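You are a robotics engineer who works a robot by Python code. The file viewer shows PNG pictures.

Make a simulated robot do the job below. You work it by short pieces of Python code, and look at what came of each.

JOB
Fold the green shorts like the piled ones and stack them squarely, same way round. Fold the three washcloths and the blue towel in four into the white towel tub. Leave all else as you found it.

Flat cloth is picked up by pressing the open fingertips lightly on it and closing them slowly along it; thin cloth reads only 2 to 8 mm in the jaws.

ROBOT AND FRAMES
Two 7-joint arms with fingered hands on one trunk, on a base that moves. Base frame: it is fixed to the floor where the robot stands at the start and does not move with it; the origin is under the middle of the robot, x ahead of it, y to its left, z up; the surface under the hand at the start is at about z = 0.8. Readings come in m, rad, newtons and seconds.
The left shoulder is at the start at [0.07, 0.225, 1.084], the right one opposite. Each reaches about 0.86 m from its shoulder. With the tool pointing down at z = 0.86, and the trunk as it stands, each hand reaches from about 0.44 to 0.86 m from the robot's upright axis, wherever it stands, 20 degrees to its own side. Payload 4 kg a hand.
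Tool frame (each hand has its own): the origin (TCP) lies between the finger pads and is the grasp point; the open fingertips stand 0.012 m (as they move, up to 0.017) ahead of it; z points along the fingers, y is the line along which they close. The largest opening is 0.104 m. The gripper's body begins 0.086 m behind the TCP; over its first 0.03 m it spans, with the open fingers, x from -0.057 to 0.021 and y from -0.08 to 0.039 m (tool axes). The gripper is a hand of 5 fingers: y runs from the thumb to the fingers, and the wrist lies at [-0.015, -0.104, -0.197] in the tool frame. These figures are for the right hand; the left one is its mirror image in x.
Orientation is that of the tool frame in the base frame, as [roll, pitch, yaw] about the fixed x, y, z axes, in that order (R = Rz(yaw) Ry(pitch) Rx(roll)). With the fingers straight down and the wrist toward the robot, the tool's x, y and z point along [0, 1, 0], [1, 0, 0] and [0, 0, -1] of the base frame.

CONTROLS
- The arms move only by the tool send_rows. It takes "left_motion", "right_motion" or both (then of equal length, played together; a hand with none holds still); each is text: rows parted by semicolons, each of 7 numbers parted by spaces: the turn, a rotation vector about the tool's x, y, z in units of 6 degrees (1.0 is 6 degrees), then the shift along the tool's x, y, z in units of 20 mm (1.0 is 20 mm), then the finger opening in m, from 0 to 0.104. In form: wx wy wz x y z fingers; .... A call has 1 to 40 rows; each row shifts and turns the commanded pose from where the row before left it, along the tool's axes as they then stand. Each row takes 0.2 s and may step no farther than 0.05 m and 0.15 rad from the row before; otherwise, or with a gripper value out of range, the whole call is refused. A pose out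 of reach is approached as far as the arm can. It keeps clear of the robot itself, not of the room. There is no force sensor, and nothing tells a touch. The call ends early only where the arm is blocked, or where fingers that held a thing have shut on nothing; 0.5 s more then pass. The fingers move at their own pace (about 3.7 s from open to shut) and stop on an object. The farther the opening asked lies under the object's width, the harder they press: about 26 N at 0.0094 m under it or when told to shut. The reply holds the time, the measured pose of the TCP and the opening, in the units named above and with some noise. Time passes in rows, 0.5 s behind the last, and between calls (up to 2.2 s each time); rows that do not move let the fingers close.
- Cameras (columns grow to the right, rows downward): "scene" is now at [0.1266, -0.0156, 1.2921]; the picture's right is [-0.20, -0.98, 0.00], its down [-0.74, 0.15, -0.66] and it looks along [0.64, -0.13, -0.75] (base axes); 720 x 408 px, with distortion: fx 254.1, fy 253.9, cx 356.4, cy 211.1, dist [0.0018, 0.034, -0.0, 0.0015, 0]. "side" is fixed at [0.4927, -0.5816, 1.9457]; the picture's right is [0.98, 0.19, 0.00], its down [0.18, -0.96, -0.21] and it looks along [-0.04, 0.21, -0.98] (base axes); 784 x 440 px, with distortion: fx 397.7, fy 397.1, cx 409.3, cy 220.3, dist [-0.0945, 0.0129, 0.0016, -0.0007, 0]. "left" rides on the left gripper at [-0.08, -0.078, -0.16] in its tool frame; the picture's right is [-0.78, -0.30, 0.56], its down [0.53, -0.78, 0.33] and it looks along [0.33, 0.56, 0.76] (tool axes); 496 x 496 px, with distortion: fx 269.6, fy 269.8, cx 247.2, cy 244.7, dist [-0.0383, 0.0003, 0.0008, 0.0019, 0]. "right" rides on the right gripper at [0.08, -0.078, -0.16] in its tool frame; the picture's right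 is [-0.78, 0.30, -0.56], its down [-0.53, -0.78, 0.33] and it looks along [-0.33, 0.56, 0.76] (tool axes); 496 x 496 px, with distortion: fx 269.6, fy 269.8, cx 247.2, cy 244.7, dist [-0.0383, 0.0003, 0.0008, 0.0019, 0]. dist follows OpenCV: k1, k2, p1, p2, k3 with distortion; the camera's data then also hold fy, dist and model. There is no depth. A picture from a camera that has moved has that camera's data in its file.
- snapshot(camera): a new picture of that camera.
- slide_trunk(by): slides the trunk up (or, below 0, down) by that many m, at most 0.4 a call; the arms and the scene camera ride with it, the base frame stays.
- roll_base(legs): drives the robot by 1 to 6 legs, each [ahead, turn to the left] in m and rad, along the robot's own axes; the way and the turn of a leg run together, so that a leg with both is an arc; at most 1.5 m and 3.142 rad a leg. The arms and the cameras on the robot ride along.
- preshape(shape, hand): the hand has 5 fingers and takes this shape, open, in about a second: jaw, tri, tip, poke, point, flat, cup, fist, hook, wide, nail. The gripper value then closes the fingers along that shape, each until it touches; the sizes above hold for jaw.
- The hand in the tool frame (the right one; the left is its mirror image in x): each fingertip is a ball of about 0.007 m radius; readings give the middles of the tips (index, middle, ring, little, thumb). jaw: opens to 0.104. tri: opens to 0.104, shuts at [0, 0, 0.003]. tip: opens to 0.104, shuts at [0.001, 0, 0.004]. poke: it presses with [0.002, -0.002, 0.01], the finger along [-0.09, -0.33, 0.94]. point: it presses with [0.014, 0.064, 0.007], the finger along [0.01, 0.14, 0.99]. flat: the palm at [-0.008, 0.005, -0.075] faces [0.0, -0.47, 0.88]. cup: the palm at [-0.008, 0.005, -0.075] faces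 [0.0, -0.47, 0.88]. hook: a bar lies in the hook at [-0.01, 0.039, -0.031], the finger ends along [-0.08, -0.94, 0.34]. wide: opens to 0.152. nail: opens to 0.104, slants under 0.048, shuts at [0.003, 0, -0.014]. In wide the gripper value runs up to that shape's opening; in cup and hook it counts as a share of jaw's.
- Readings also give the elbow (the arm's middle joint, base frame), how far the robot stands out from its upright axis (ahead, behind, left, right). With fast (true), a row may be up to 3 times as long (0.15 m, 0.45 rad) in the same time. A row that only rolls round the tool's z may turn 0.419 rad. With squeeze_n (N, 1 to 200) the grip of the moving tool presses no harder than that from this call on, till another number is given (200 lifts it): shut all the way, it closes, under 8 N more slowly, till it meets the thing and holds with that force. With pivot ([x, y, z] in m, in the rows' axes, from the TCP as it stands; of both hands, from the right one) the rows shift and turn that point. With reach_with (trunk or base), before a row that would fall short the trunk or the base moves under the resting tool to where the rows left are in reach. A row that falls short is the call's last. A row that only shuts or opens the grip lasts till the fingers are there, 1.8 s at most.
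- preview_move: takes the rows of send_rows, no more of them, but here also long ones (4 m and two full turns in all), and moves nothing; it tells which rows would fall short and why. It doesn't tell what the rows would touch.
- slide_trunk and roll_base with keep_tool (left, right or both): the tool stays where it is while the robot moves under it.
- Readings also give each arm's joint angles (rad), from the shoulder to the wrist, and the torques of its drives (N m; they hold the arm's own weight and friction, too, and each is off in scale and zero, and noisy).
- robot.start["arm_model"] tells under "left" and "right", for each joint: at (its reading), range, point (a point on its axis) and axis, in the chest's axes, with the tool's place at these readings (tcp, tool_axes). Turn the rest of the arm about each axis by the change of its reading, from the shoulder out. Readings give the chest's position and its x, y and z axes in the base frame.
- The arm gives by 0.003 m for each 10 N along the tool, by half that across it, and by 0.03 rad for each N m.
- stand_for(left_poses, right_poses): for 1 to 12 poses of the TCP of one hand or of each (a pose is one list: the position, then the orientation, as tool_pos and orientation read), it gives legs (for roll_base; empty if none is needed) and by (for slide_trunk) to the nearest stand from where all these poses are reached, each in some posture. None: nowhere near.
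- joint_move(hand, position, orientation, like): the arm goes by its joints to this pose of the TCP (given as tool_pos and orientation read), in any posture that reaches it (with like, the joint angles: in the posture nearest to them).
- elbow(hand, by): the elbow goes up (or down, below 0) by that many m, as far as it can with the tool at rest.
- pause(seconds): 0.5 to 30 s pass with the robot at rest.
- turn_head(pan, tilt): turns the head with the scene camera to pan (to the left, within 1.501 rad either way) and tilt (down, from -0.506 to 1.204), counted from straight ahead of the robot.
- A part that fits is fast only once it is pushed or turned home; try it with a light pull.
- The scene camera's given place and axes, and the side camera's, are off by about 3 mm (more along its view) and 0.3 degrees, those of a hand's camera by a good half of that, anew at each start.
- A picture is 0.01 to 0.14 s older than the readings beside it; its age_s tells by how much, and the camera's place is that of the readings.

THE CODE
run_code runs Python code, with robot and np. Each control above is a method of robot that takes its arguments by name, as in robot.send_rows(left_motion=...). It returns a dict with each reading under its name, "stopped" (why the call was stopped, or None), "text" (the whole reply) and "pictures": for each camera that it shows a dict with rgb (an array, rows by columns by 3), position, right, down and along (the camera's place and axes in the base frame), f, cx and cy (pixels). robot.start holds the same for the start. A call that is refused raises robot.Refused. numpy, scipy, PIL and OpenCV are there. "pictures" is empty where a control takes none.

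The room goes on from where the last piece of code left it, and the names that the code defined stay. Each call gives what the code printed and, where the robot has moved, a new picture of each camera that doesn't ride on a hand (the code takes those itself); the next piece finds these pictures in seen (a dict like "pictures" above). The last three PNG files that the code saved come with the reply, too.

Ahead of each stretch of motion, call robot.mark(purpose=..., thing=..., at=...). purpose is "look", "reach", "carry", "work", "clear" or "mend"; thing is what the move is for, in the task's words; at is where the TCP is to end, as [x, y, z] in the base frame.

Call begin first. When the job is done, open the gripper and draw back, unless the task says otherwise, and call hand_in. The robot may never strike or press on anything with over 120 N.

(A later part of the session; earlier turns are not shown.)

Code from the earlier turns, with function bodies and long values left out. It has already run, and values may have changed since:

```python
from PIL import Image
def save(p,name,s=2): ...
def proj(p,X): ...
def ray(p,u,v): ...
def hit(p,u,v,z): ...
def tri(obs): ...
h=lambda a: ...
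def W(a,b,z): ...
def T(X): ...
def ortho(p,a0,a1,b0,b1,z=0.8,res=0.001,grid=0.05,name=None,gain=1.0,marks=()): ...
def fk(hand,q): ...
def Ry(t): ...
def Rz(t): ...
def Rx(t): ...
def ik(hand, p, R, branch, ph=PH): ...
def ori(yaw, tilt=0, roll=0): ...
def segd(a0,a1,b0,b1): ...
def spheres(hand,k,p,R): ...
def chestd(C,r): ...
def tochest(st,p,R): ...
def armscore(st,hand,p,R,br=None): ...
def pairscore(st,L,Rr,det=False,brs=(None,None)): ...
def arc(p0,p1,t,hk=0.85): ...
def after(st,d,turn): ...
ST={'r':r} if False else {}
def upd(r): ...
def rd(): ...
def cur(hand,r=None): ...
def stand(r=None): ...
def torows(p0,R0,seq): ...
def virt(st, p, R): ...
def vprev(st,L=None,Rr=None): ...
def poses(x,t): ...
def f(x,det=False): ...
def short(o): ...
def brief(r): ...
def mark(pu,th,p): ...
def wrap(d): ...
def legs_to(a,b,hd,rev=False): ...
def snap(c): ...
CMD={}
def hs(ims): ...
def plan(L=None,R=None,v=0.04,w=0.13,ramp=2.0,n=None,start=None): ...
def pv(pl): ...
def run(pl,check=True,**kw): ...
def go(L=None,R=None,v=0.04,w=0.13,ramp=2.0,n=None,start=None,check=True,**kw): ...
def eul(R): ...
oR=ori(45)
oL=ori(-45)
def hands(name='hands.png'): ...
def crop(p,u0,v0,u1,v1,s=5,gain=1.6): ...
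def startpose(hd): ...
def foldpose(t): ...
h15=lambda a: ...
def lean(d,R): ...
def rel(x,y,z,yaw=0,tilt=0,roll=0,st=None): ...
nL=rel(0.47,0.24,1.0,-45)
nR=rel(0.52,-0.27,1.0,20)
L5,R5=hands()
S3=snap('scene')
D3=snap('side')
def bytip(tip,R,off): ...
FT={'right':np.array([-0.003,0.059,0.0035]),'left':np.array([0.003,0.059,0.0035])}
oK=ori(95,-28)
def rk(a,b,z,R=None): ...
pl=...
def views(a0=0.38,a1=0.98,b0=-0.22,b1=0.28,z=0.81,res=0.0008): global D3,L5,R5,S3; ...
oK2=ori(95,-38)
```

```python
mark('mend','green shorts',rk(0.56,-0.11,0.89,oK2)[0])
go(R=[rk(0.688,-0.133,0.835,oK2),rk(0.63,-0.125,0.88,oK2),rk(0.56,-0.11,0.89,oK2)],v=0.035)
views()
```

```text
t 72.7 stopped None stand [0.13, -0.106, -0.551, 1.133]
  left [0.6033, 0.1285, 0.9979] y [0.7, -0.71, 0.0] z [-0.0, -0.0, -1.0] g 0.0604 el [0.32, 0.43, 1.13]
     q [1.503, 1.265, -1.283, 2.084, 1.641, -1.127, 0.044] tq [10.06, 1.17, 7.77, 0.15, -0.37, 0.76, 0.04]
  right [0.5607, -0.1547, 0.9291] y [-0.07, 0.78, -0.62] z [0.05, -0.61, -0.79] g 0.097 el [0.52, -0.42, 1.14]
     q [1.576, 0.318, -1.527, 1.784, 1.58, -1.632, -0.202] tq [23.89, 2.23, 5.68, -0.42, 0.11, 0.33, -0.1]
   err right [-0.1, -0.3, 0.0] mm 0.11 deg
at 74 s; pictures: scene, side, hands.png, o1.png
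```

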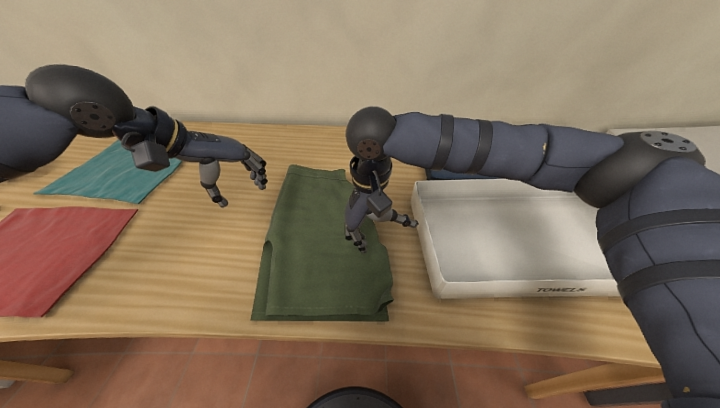

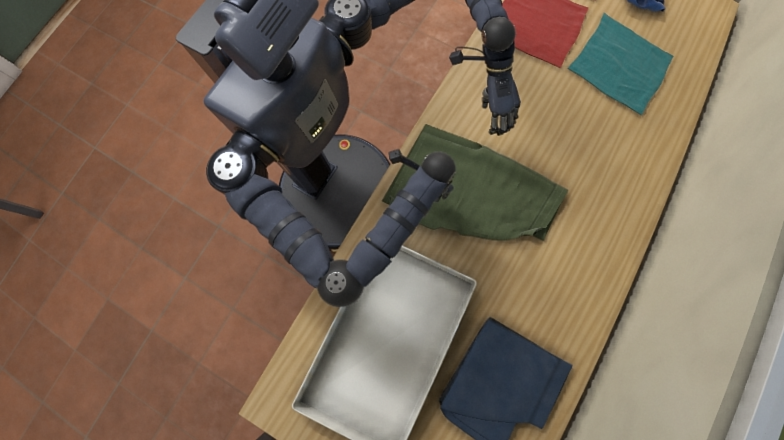

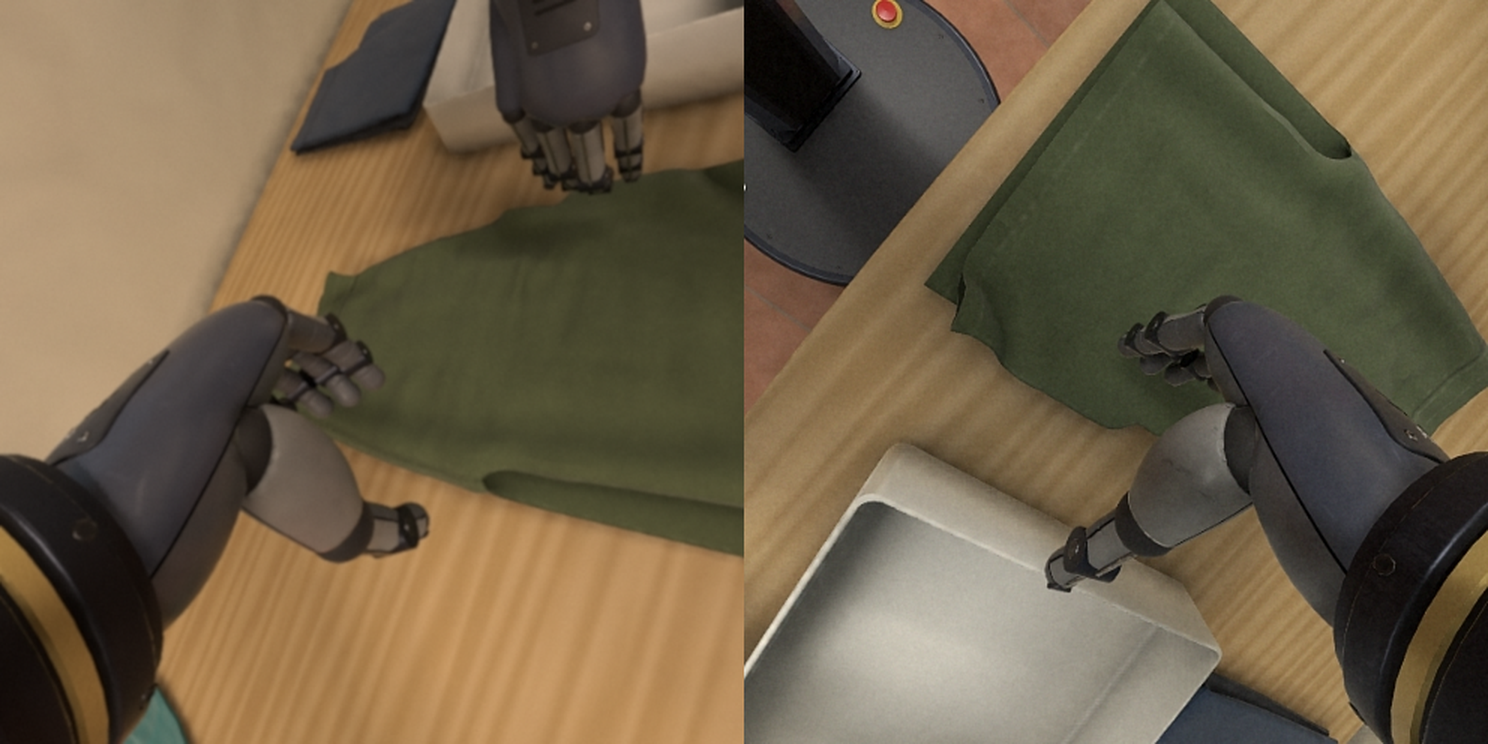

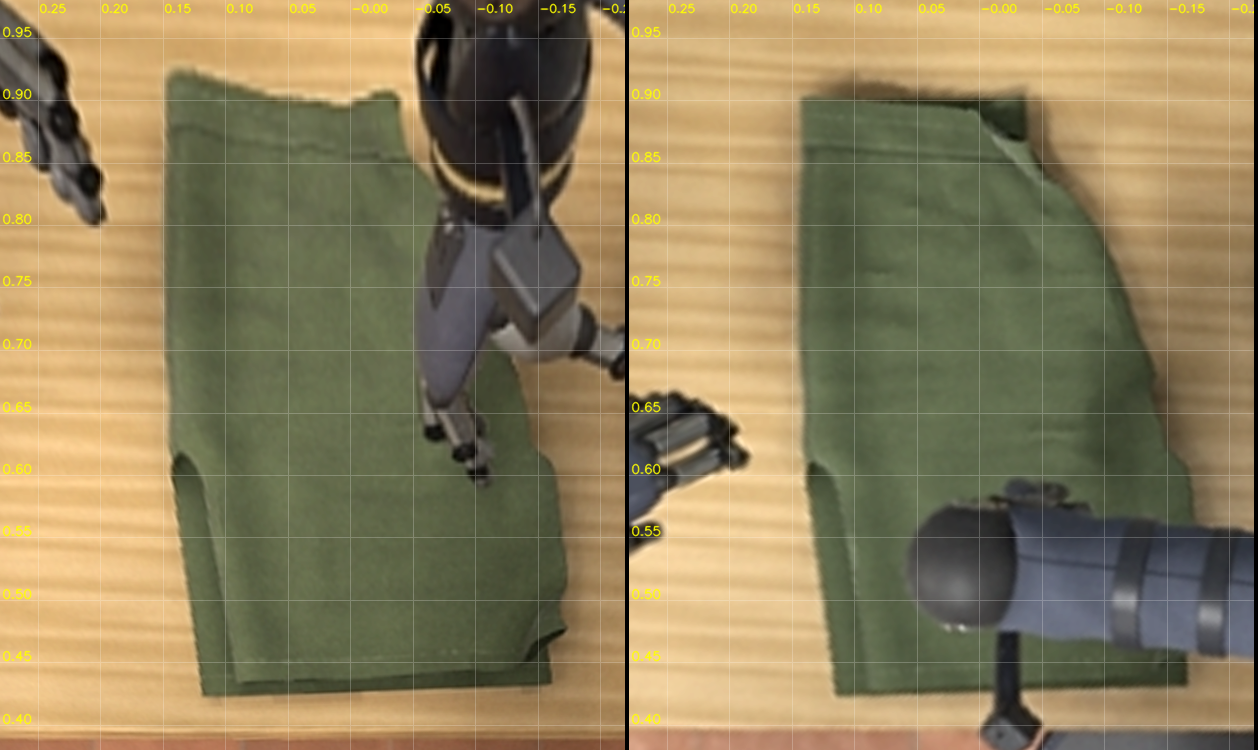

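```python
oK3=ori(58,-35);oT=ori(-48,18)
def th(a,b,z): return (bytip((a,b,z),oT,(0,-0.023,0.003)),oT,0.03)
mark('mend','green shorts',rk(0.44,-0.185,0.815,oK3)[0])
Lw=[((0.76,0.06,0.91),ori(-47,10),0.03),th(0.818,0.02,0.835),th(0.83,0.008,0.8175),th(0.858,-0.022,0.8155),th(0.882,-0.048,0.8145),th(0.893,-0.06,0.835)]
Rw=[rk(0.51,-0.105,0.86,ori(70,-36)),rk(0.492,-0.112,0.828,oK3),rk(0.485,-0.122,0.8155,oK3),rk(0.465,-0.152,0.8135,oK3),rk(0.446,-0.18,0.812,oK3),rk(0.44,-0.19,0.835,oK3)]
pl=plan(L=Lw,R=Rw,v=0.025);print(pv(pl));run(pl)
views()
```

```text
(20, ['every row is in reach'])
t 78.3 stopped None stand [0.13, -0.107, -0.551, 1.132]
  left [0.9068, -0.076, 0.8453] y [0.64, -0.71, 0.31] z [0.21, -0.23, -0.95] g 0.031 el [0.52, 0.15, 1.04]
     q [1.253, 0.157, -1.169, 0.565, 1.737, -0.679, -0.792] tq [20.08, 0.22, 4.83, 3.92, 0.09, 0.81, 0.04]
  right [0.4127, -0.2274, 0.8715] y [0.43, 0.7, -0.57] z [-0.3, -0.49, -0.82] g 0.097 el [0.47, -0.52, 1.1]
     q [1.457, 0.661, -1.614, 2.389, 1.401, -1.531, 0.71] tq [18.38, 0.91, 4.36, 0.05, 0.03, 0.32, -0.08]
   err left [-0.2, -0.4, 0.3] mm 0.15 deg
   err right [-0.2, 0.3, -0.2] mm 0.07 deg
at 79 s; pictures: scene, side, hands.png, o1.png
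```

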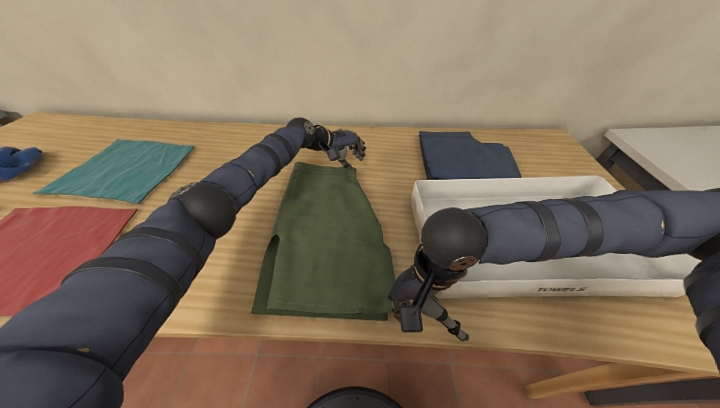

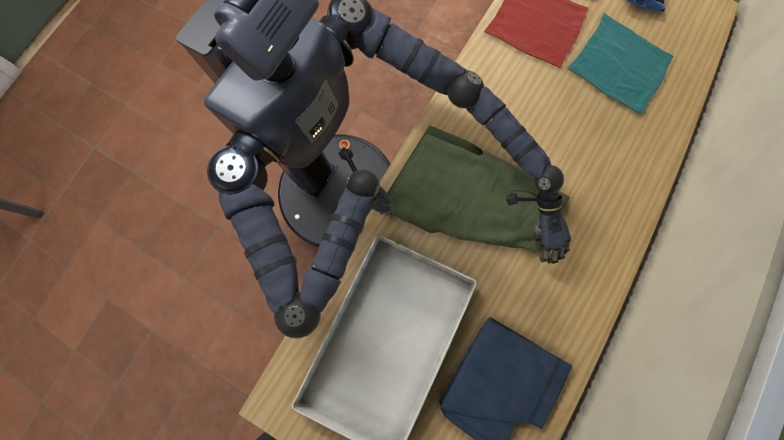

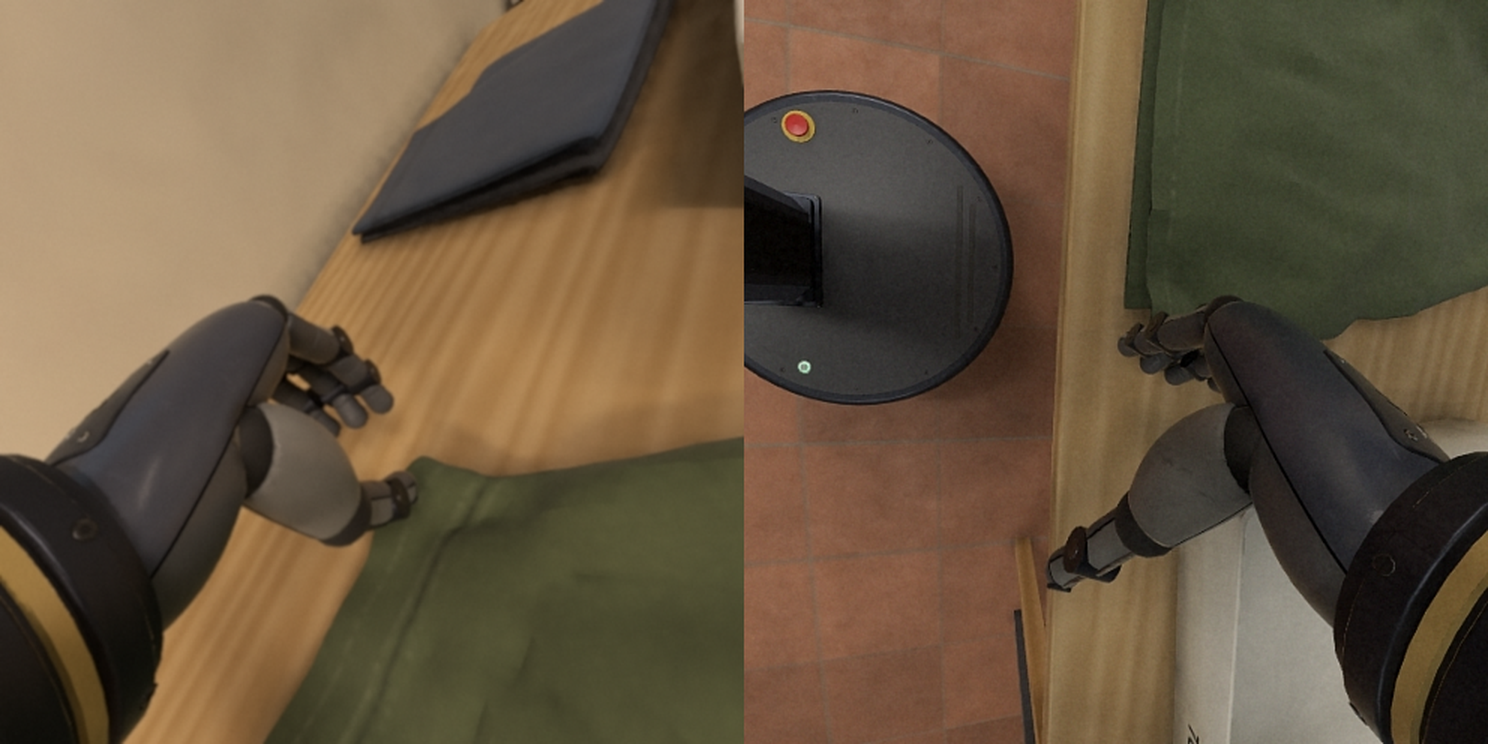

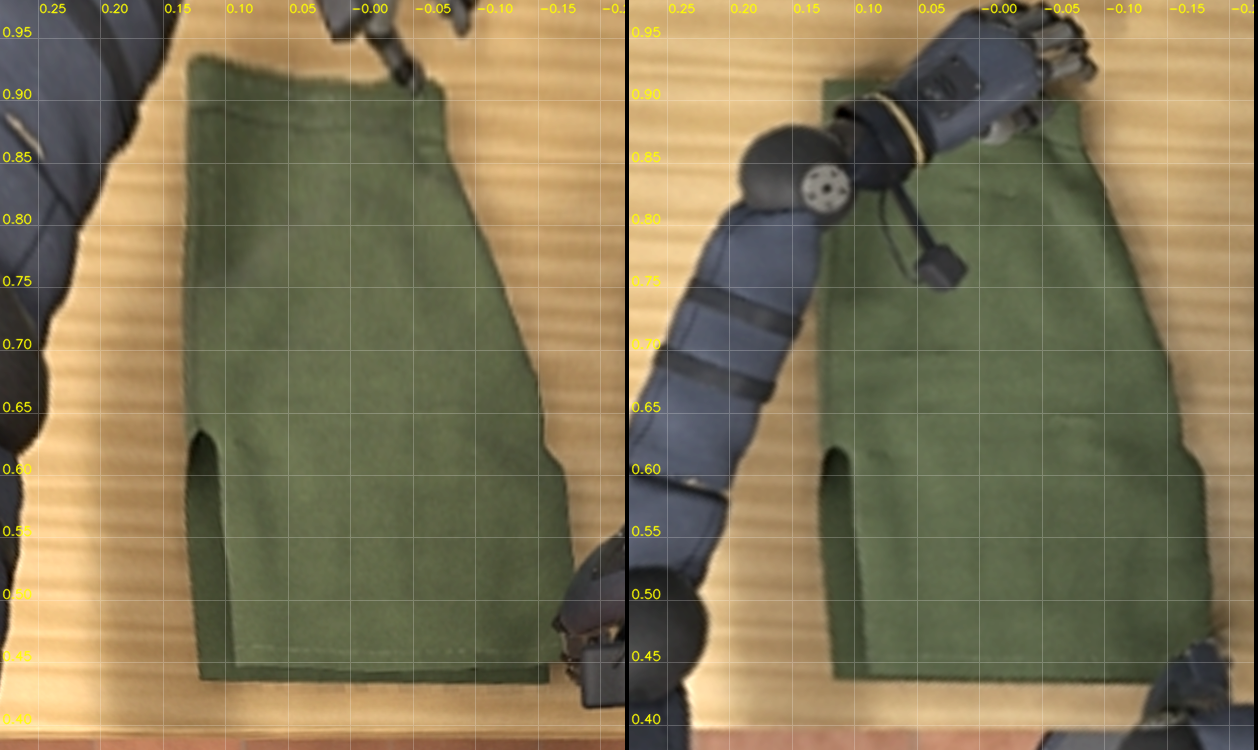

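```python
oA=ori(-15);oB=ori(25)
mark('mend','green shorts',(0.78,0.07,0.817))
Lw=[((0.87,-0.04,0.875),ori(-35,10),0.08),((0.79,0.04,0.85),oA,0.08),((0.78,0.05,0.828),oA,0.08),((0.78,0.05,0.8168),oA,0.08)]
Rw=[((0.44,-0.17,0.90),ori(48,-22),0.08),((0.52,-0.01,0.86),oB,0.08),((0.53,0.01,0.828),oB,0.08),((0.53,0.01,0.8168),oB,0.08)]
go(L=Lw,R=Rw,v=0.035)
go(L=[((0.779,0.072,0.8168),oA,0.08)],R=[((0.527,0.034,0.8168),oB,0.08)],n=4,ramp=0)
views()
```

```text
t 81.9 stopped None stand [0.13, -0.106, -0.551, 1.132]
  left [0.7796, 0.05, 0.8172] y [0.97, -0.26, 0.0] z [0.0, -0.0, -1.0] g 0.08 el [0.47, 0.31, 1.08]
     q [1.363, 0.679, -1.621, 1.501, 0.969, -0.871, 0.794] tq [16.13, 0.71, 7.85, 1.25, -0.7, 0.53, 0.06]
  right [0.53, 0.0107, 0.8174] y [0.91, 0.42, 0.0] z [0.0, 0.0, -1.0] g 0.0784 el [0.51, -0.35, 1.04]
     q [1.299, 0.099, -1.726, 1.948, 0.604, -1.436, 1.501] tq [21.09, 0.31, 5.36, 1.92, -0.58, 0.47, -0.12]
   err left [-0.4, 0.0, 0.4] mm 0.33 deg
   err right [0.0, 0.7, 0.6] mm 0.24 deg
t 83.2 stopped None stand [0.13, -0.107, -0.557, 1.133]
  left [0.7785, 0.0713, 0.8167] y [0.97, -0.26, 0.0] z [0.0, -0.0, -1.0] g 0.08 el [0.46, 0.32, 1.08]
     q [1.372, 0.726, -1.639, 1.508, 0.997, -0.838, 0.759] tq [15.65, 1.65, 7.97, 0.62, -0.8, 0.62, 0.02]
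  right [0.5275, 0.0343, 0.8171] y [0.91, 0.42, 0.0] z [0.0, 0.0, -1.0] g 0.0782 el [0.51, -0.32, 1.04]
     q [1.286, 0.026, -1.717, 1.883, 0.604, -1.447, 1.499] tq [20.81, -0.26, 5.25, 1.23, -0.5, 0.48, -0.01]
   err left [-0.5, -0.7, -0.1] mm 0.27 deg
   err right [0.5, 0.3, 0.3] mm 0.15 deg
at 83 s; pictures: scene, side, hands.png, o1.png
```

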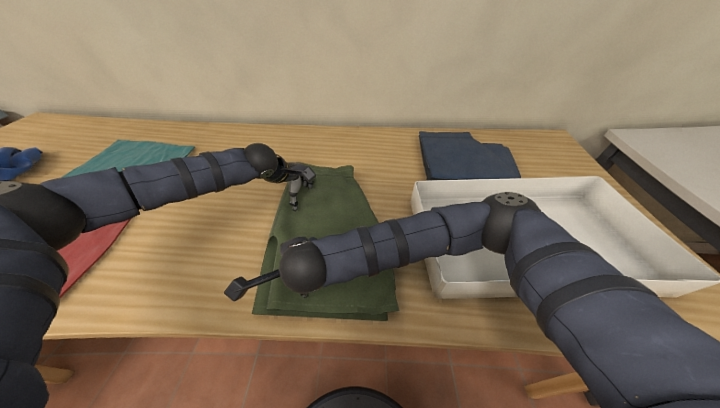

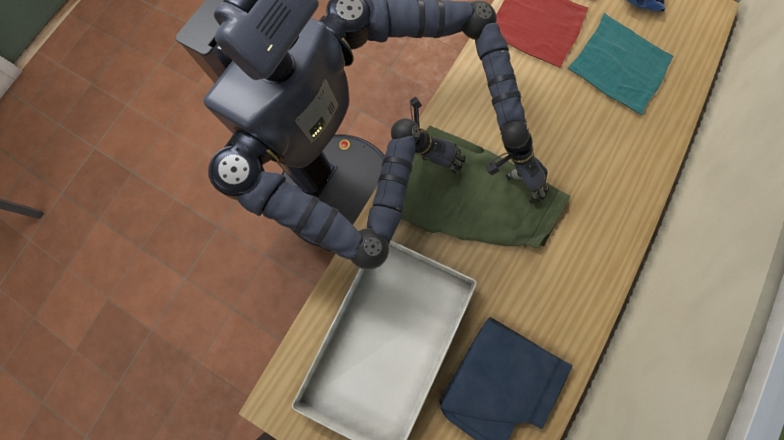

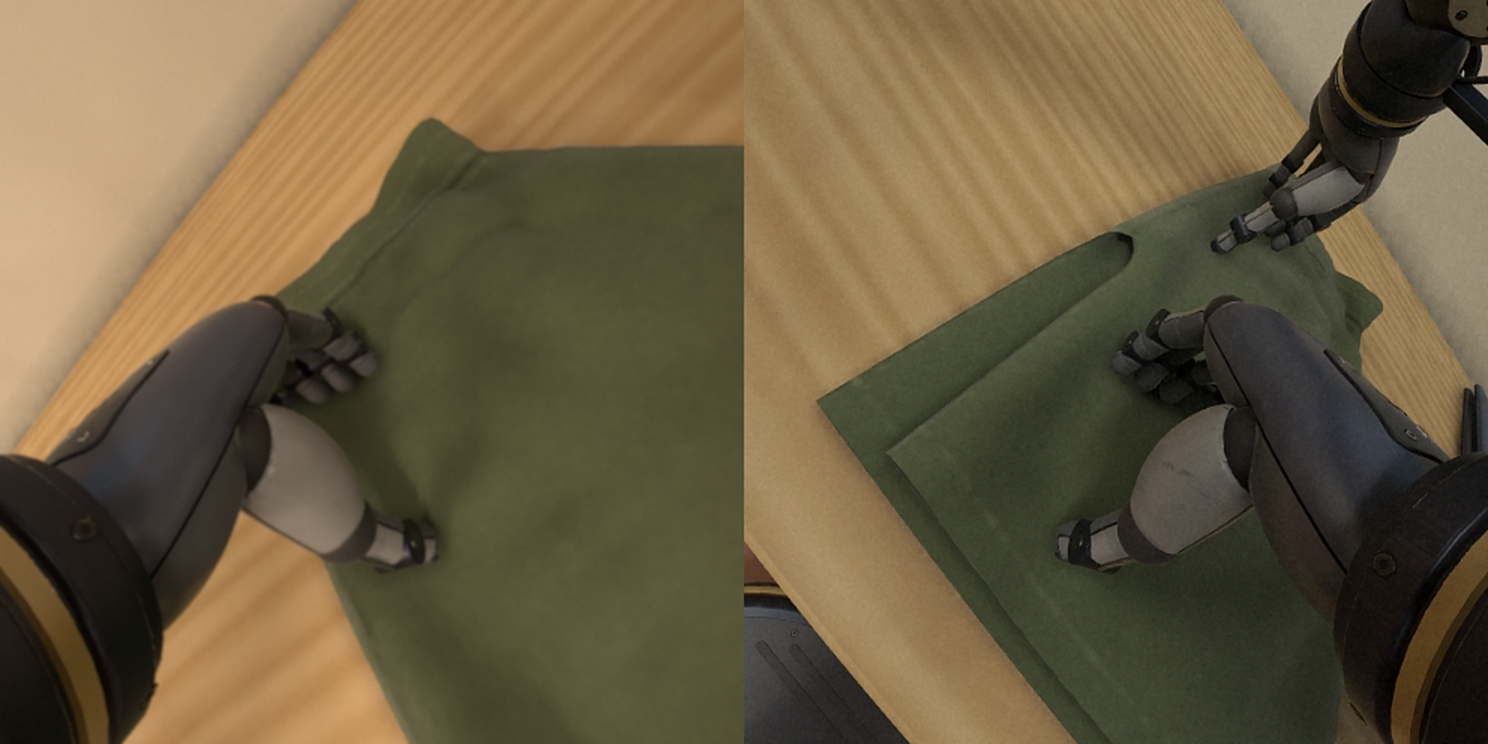

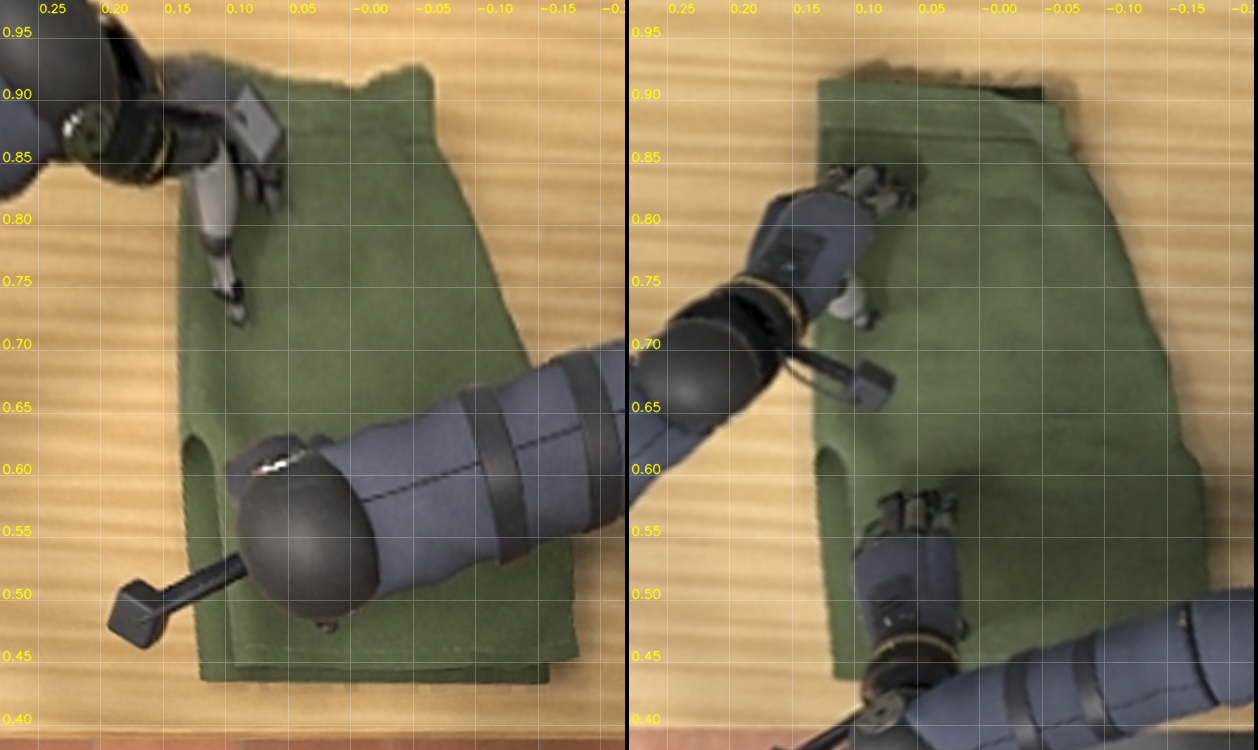

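```python
mark('mend','green shorts',(0.778,0.092,0.815))
go(L=[((0.779,0.073,0.8152),oA,0.08),((0.778,0.091,0.8152),oA,0.08)],R=[((0.527,0.035,0.8152),oB,0.08),((0.523,0.055,0.8152),oB,0.08)],n=5,ramp=0)
views()
```

```text
t 85.0 stopped None stand [0.13, -0.107, -0.557, 1.132]
  left [0.777, 0.09, 0.8157] y [0.97, -0.26, 0.0] z [0.0, -0.0, -1.0] g 0.0798 el [0.45, 0.33, 1.08]
     q [1.368, 0.766, -1.634, 1.515, 1.019, -0.822, 0.717] tq [15.45, 2.59, 7.85, 1.1, -0.68, 0.43, 0.0]
  right [0.5237, 0.0559, 0.8166] y [0.91, 0.42, 0.0] z [0.0, 0.0, -1.0] g 0.0782 el [0.51, -0.3, 1.03]
     q [1.26, -0.037, -1.696, 1.826, 0.595, -1.47, 1.485] tq [20.85, -0.61, 5.15, 2.39, -0.57, 0.54, -0.08]
   err left [-1.0, -1.0, 0.5] mm 0.27 deg
   err right [0.7, 0.9, 1.4] mm 0.15 deg
at 85 s; pictures: scene, side, hands.png, o1.png
```

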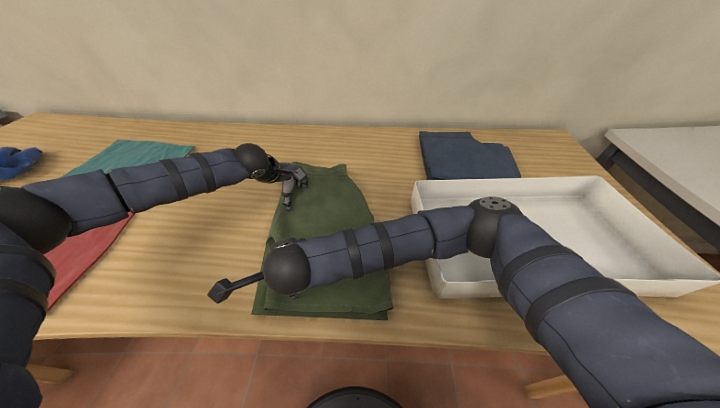

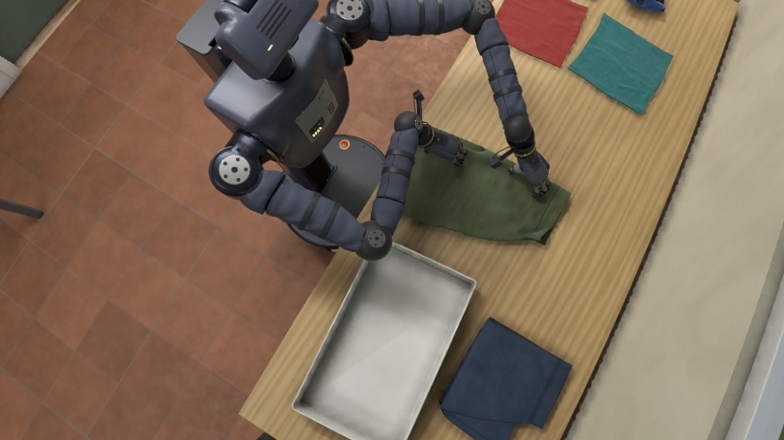

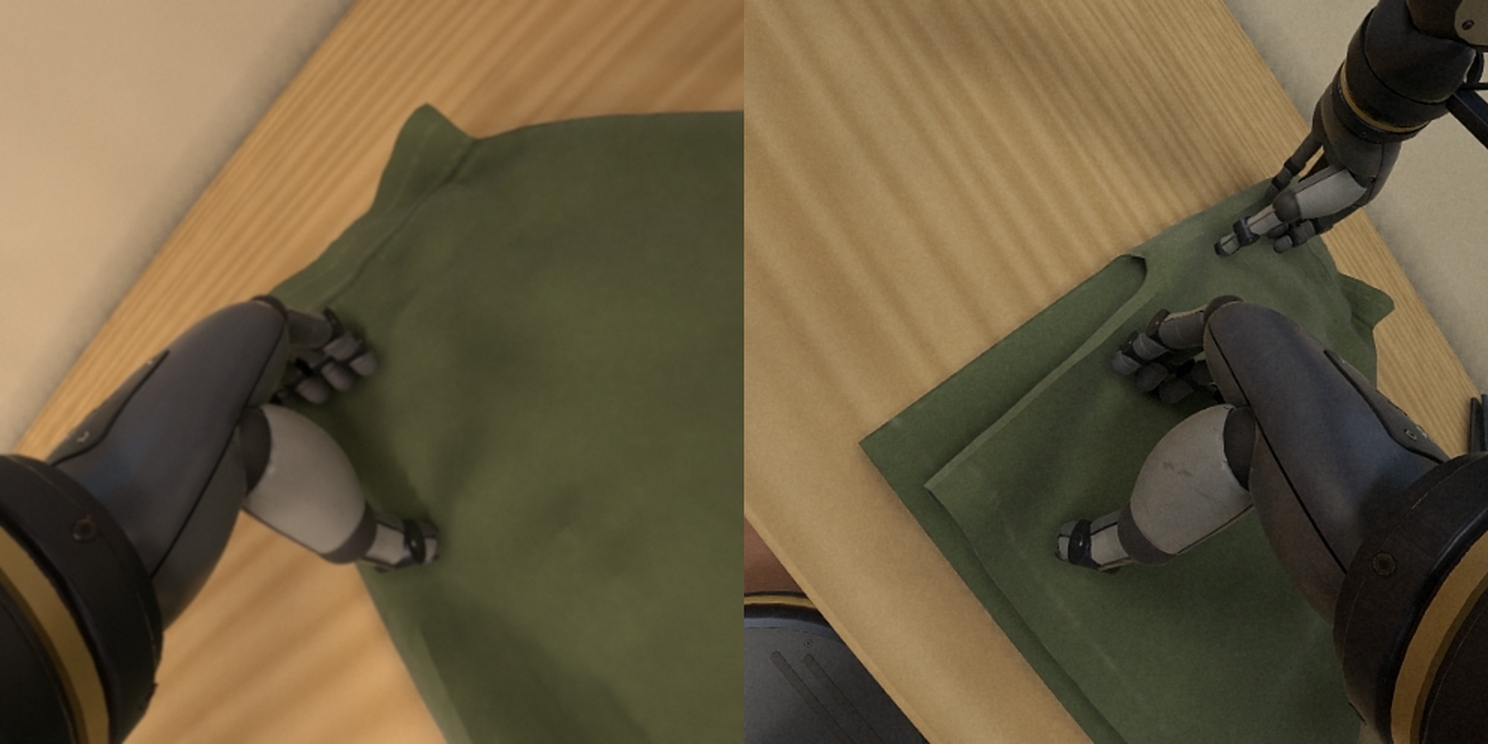

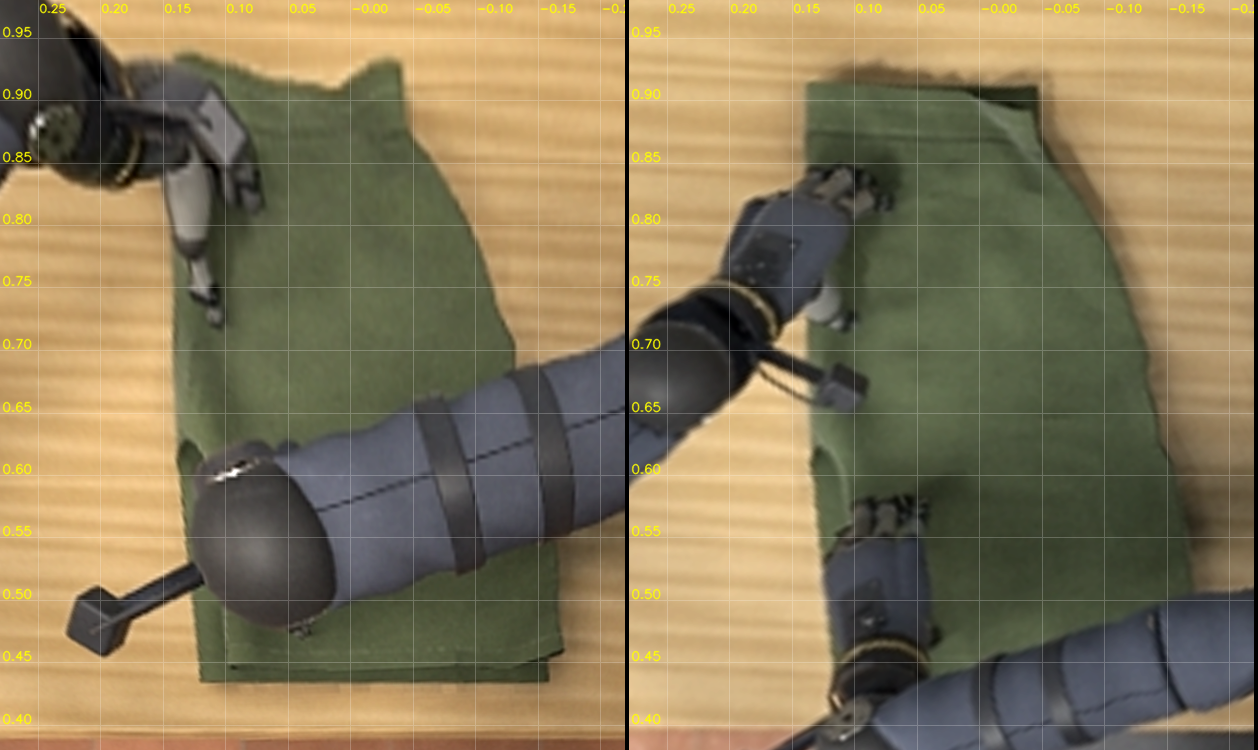

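```python
oA=ori(-32);oB=ori(32)
mark('reach','green shorts',(0.88,0.11,0.88))
go(L=[((0.778,0.092,0.85),ori(-15),0.065),((0.79,0.125,0.885),oA,0.065)],R=[((0.523,0.055,0.855),ori(25),0.065),((0.79,-0.045,0.885),oB,0.065)],v=0.045)
brief(robot.roll_base(legs=[[0.085,0]]))
views(0.7,1.0,-0.15,0.22,z=0.812,res=0.0005)
Image.fromarray(hs([ortho(L5,0.75,1.0,-0.12,0.2,z=0.812,res=0.0005,gain=1.4),ortho(R5,0.75,1.0,-0.12,0.2,z=0.812,res=0.0005,gain=1.6)])).save('o2.png')
```

```text
t 88.1 stopped None stand [0.13, -0.107, -0.551, 1.132]
  left [0.7898, 0.1242, 0.8843] y [0.85, -0.53, 0.0] z [0.0, -0.0, -1.0] g 0.0628 el [0.44, 0.35, 1.11]
     q [1.466, 0.833, -1.562, 1.403, 1.492, -0.843, 0.035] tq [16.61, 0.27, 7.94, 1.65, -0.44, 0.82, 0.15]
  right [0.7905, -0.0443, 0.8858] y [0.85, 0.53, 0.0] z [-0.0, 0.0, -1.0] g 0.0644 el [0.52, -0.36, 1.08]
     q [1.393, 0.136, -1.429, 1.148, 1.065, -1.021, 0.513] tq [28.67, 1.07, 5.4, 1.6, -0.21, 1.05, -0.02]
   err left [-0.2, -0.8, -0.7] mm 0.17 deg
   err right [0.5, 0.7, 0.8] mm 0.32 deg
t 89.8 stopped None stand [0.215, -0.107, -0.423, 1.132]
  left [0.8742, 0.1253, 0.8848] y [0.85, -0.53, 0.0] z [0.0, -0.0, -1.0] g 0.0628 el [0.52, 0.35, 1.11]
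     q [1.466, 0.833, -1.562, 1.403, 1.494, -0.845, 0.035] tq [17.26, 1.01, 8.01, 1.17, -0.45, 0.79, 0.16]
  right [0.8753, -0.0439, 0.8857] y [0.85, 0.53, 0.0] z [-0.0, 0.0, -1.0] g 0.0644 el [0.61, -0.36, 1.08]
     q [1.393, 0.138, -1.429, 1.15, 1.065, -1.021, 0.513] tq [29.88, -0.02, 5.61, 1.68, -0.21, 0.93, -0.07]
at 90 s; pictures: scene, side, hands.png, o1.png, o2.png
```

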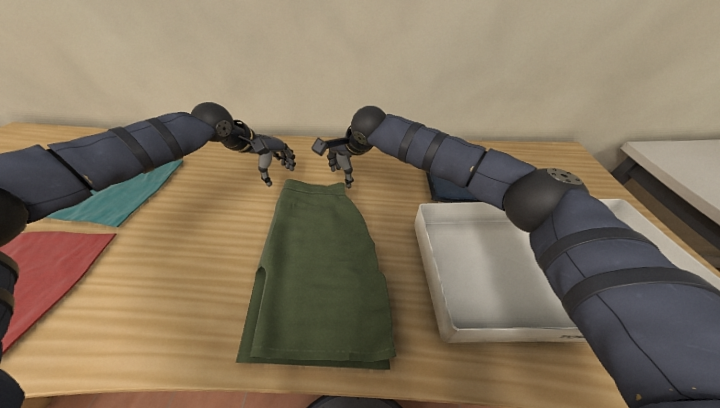

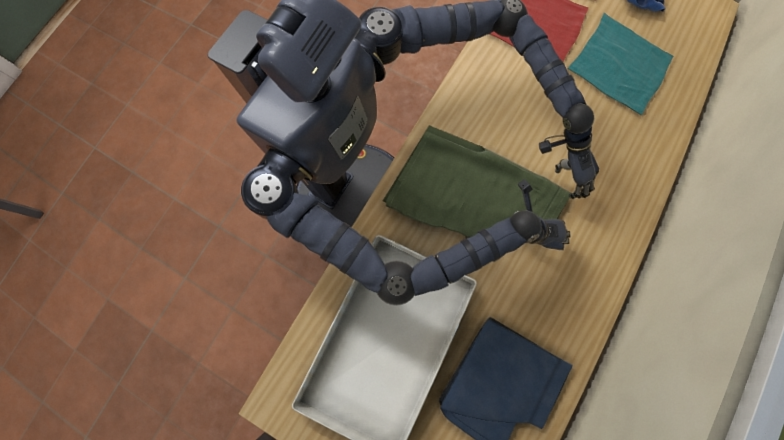

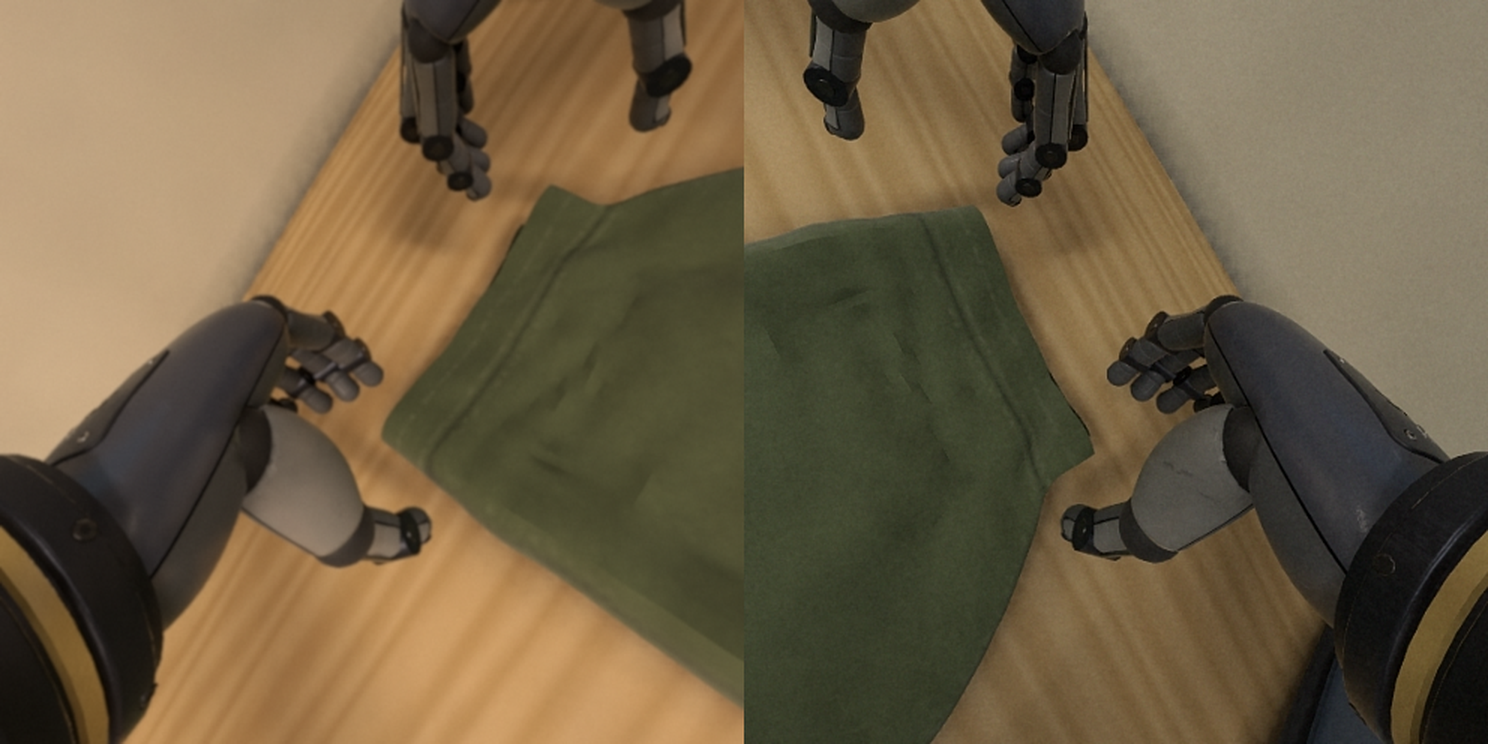

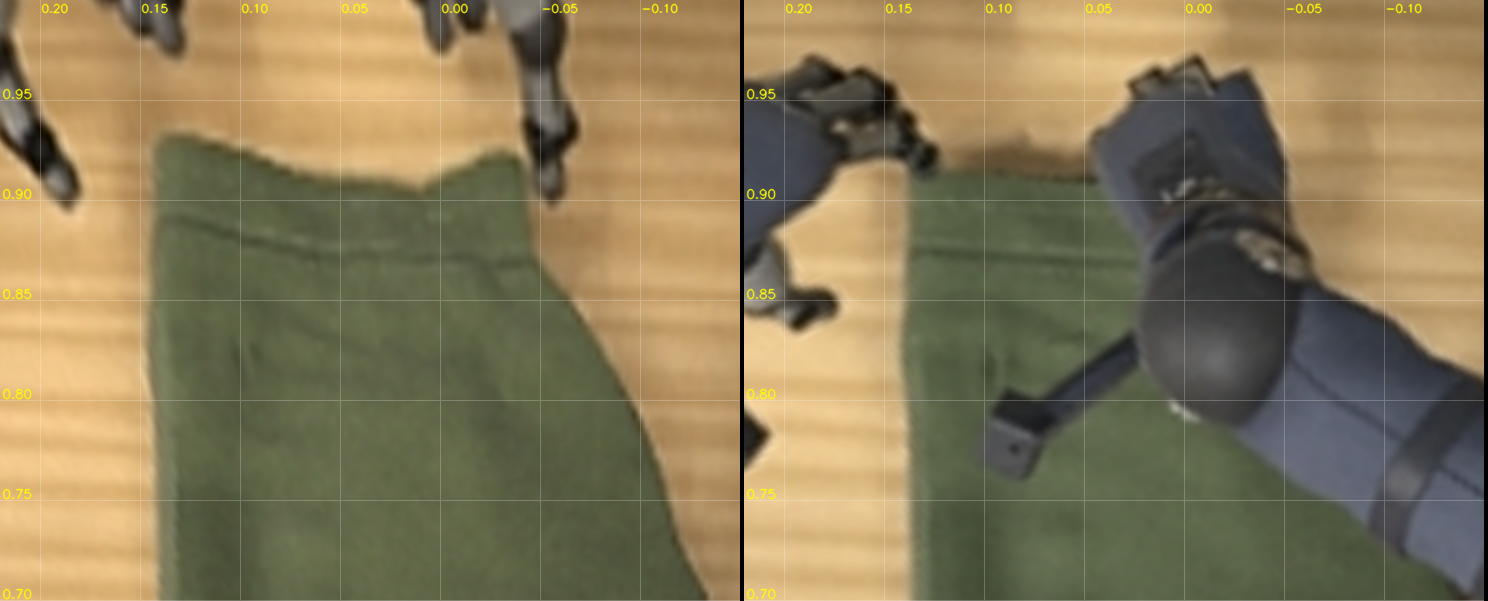

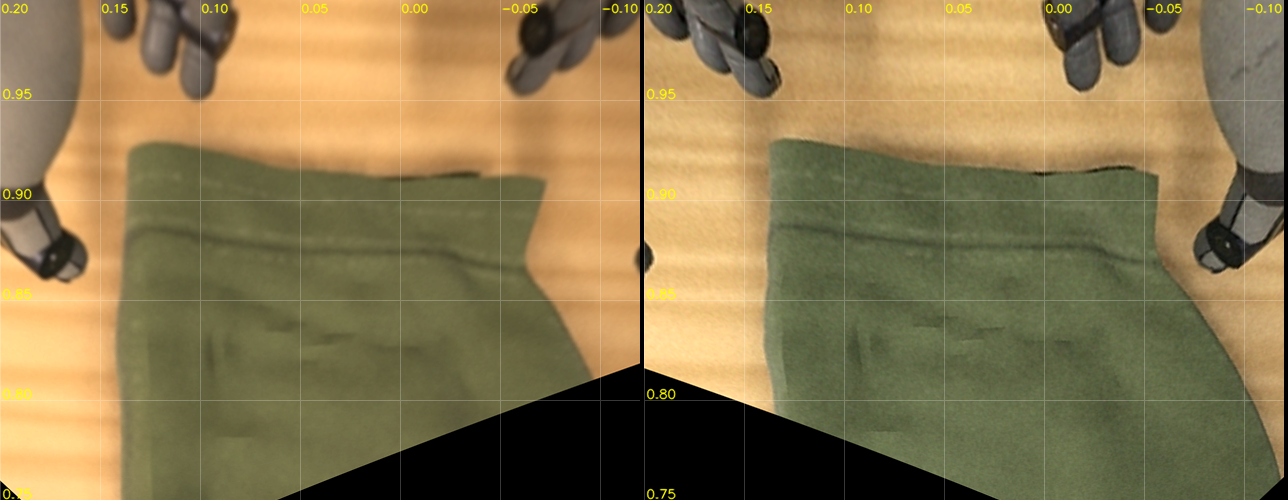

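```python
ZT=0.8055 # fingertip centre on the bare table
def pinpose(fix,which,yaw,g,zth,zfi,press=0.002,maxt=16,roll=0):
    # fix: (a,b) of the thumb ('t'), the fingers ('f') or the middle ('m'); zth,zfi: tip centre heights
    sp=g+0.0145;t=np.clip(np.degrees(np.arcsin(np.clip((zfi-zth+0.001)/sp,-1,1))),-maxt,maxt);R=ori(yaw,t,roll)
    oth=np.array([0,-g/2-0.0075,0.003]);ofi=np.array([0,g/2+0.007,0.004])
    off={'t':oth,'f':ofi,'m':(oth+ofi)/2}[which];p=np.array([*fix,0.])-R@off
    p[2]=max(zth-(R@oth)[2],zfi-(R@ofi)[2])-press
    return p,R,g
def runseq(L=None,R=None,**kw):
    out={k:v for k,v in(('left',L),('right',R)) if v}
    return run((out,{k:startpose(k) for k in out}),**kw)
def up(w,dz,g=None): return (np.array(w[0])+[0,0,dz],w[1],w[2] if g is None else g)
CMD.clear()
tR=(0.853,-0.036);w0=pinpose(tR,'t',25,0.072,ZT+0.007,ZT)
mark('reach','green shorts',w0[0])
go(R=[up(w0,0.03),up(w0,0.008),w0],v=0.02,ramp=1)
ims=[crop(snap('right'),150,200,330,400,3.5,2),crop(snap('left'),280,50,460,250,3.5)]
mark('work','green shorts',w0[0])
runseq(R=[pinpose(tR,'t',25,g,ZT+0.007,ZT) for g in np.arange(0.067,0.03,-0.005)],squeeze_n=15)
print(ST['r']['right_fingertips'])
Image.fromarray(hs(ims)).save('z0.png')
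Image.fromarray(hs([crop(snap('right'),150,200,330,400,3.5,2),crop(snap('left'),280,50,460,250,3.5)])).save('z.png')
```

```text
t 91.5 stopped None stand [0.214, -0.108, -0.423, 1.132]
  left [0.8736, 0.1252, 0.8855] y [0.85, -0.53, 0.0] z [0.0, -0.0, -1.0] g 0.0628 el [0.52, 0.35, 1.11]
     q [1.466, 0.833, -1.562, 1.403, 1.492, -0.843, 0.035] tq [15.53, 0.68, 8.02, 1.45, -0.36, 0.81, 0.09]
  right [0.8932, -0.017, 0.8138] y [0.9, 0.42, -0.06] z [-0.06, -0.02, -1.0] g 0.071 el [0.6, -0.29, 1.05]
     q [1.307, -0.079, -1.452, 0.787, 1.012, -0.96, 0.517] tq [24.74, -0.7, 1.98, 1.39, -0.01, 0.55, -0.14]
   err right [0.6, 0.6, 3.3] mm 0.41 deg
t 93.6 stopped None stand [0.214, -0.107, -0.412, 1.132]
  left [0.8739, 0.1255, 0.8852] y [0.85, -0.53, 0.0] z [0.0, -0.0, -1.0] g 0.0628 el [0.52, 0.35, 1.11]
     q [1.466, 0.833, -1.562, 1.403, 1.492, -0.843, 0.035] tq [16.0, 0.94, 7.96, 0.7, -0.38, 0.76, 0.04]
  right [0.876, -0.0243, 0.8147] y [0.9, 0.42, -0.11] z [-0.1, -0.04, -0.99] g 0.0356 el [0.6, -0.3, 1.05]
     q [1.309, -0.035, -1.45, 0.88, 1.019, -1.028, 0.55] tq [21.19, -0.16, 1.97, 0.61, 0.24, -0.56, -0.22]
   err right [1.5, 1.7, 4.3] mm 1.15 deg
[[0.0061, 0.0289, 0.004], [-0.0114, 0.0241, 0.0039], [-0.0275, 0.0222, 0.0006], [-0.0426, 0.0241, -0.0116], [0.0, -0.023, 0.0029]]
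at 94 s; pictures: scene, side, z0.png, z.png
```

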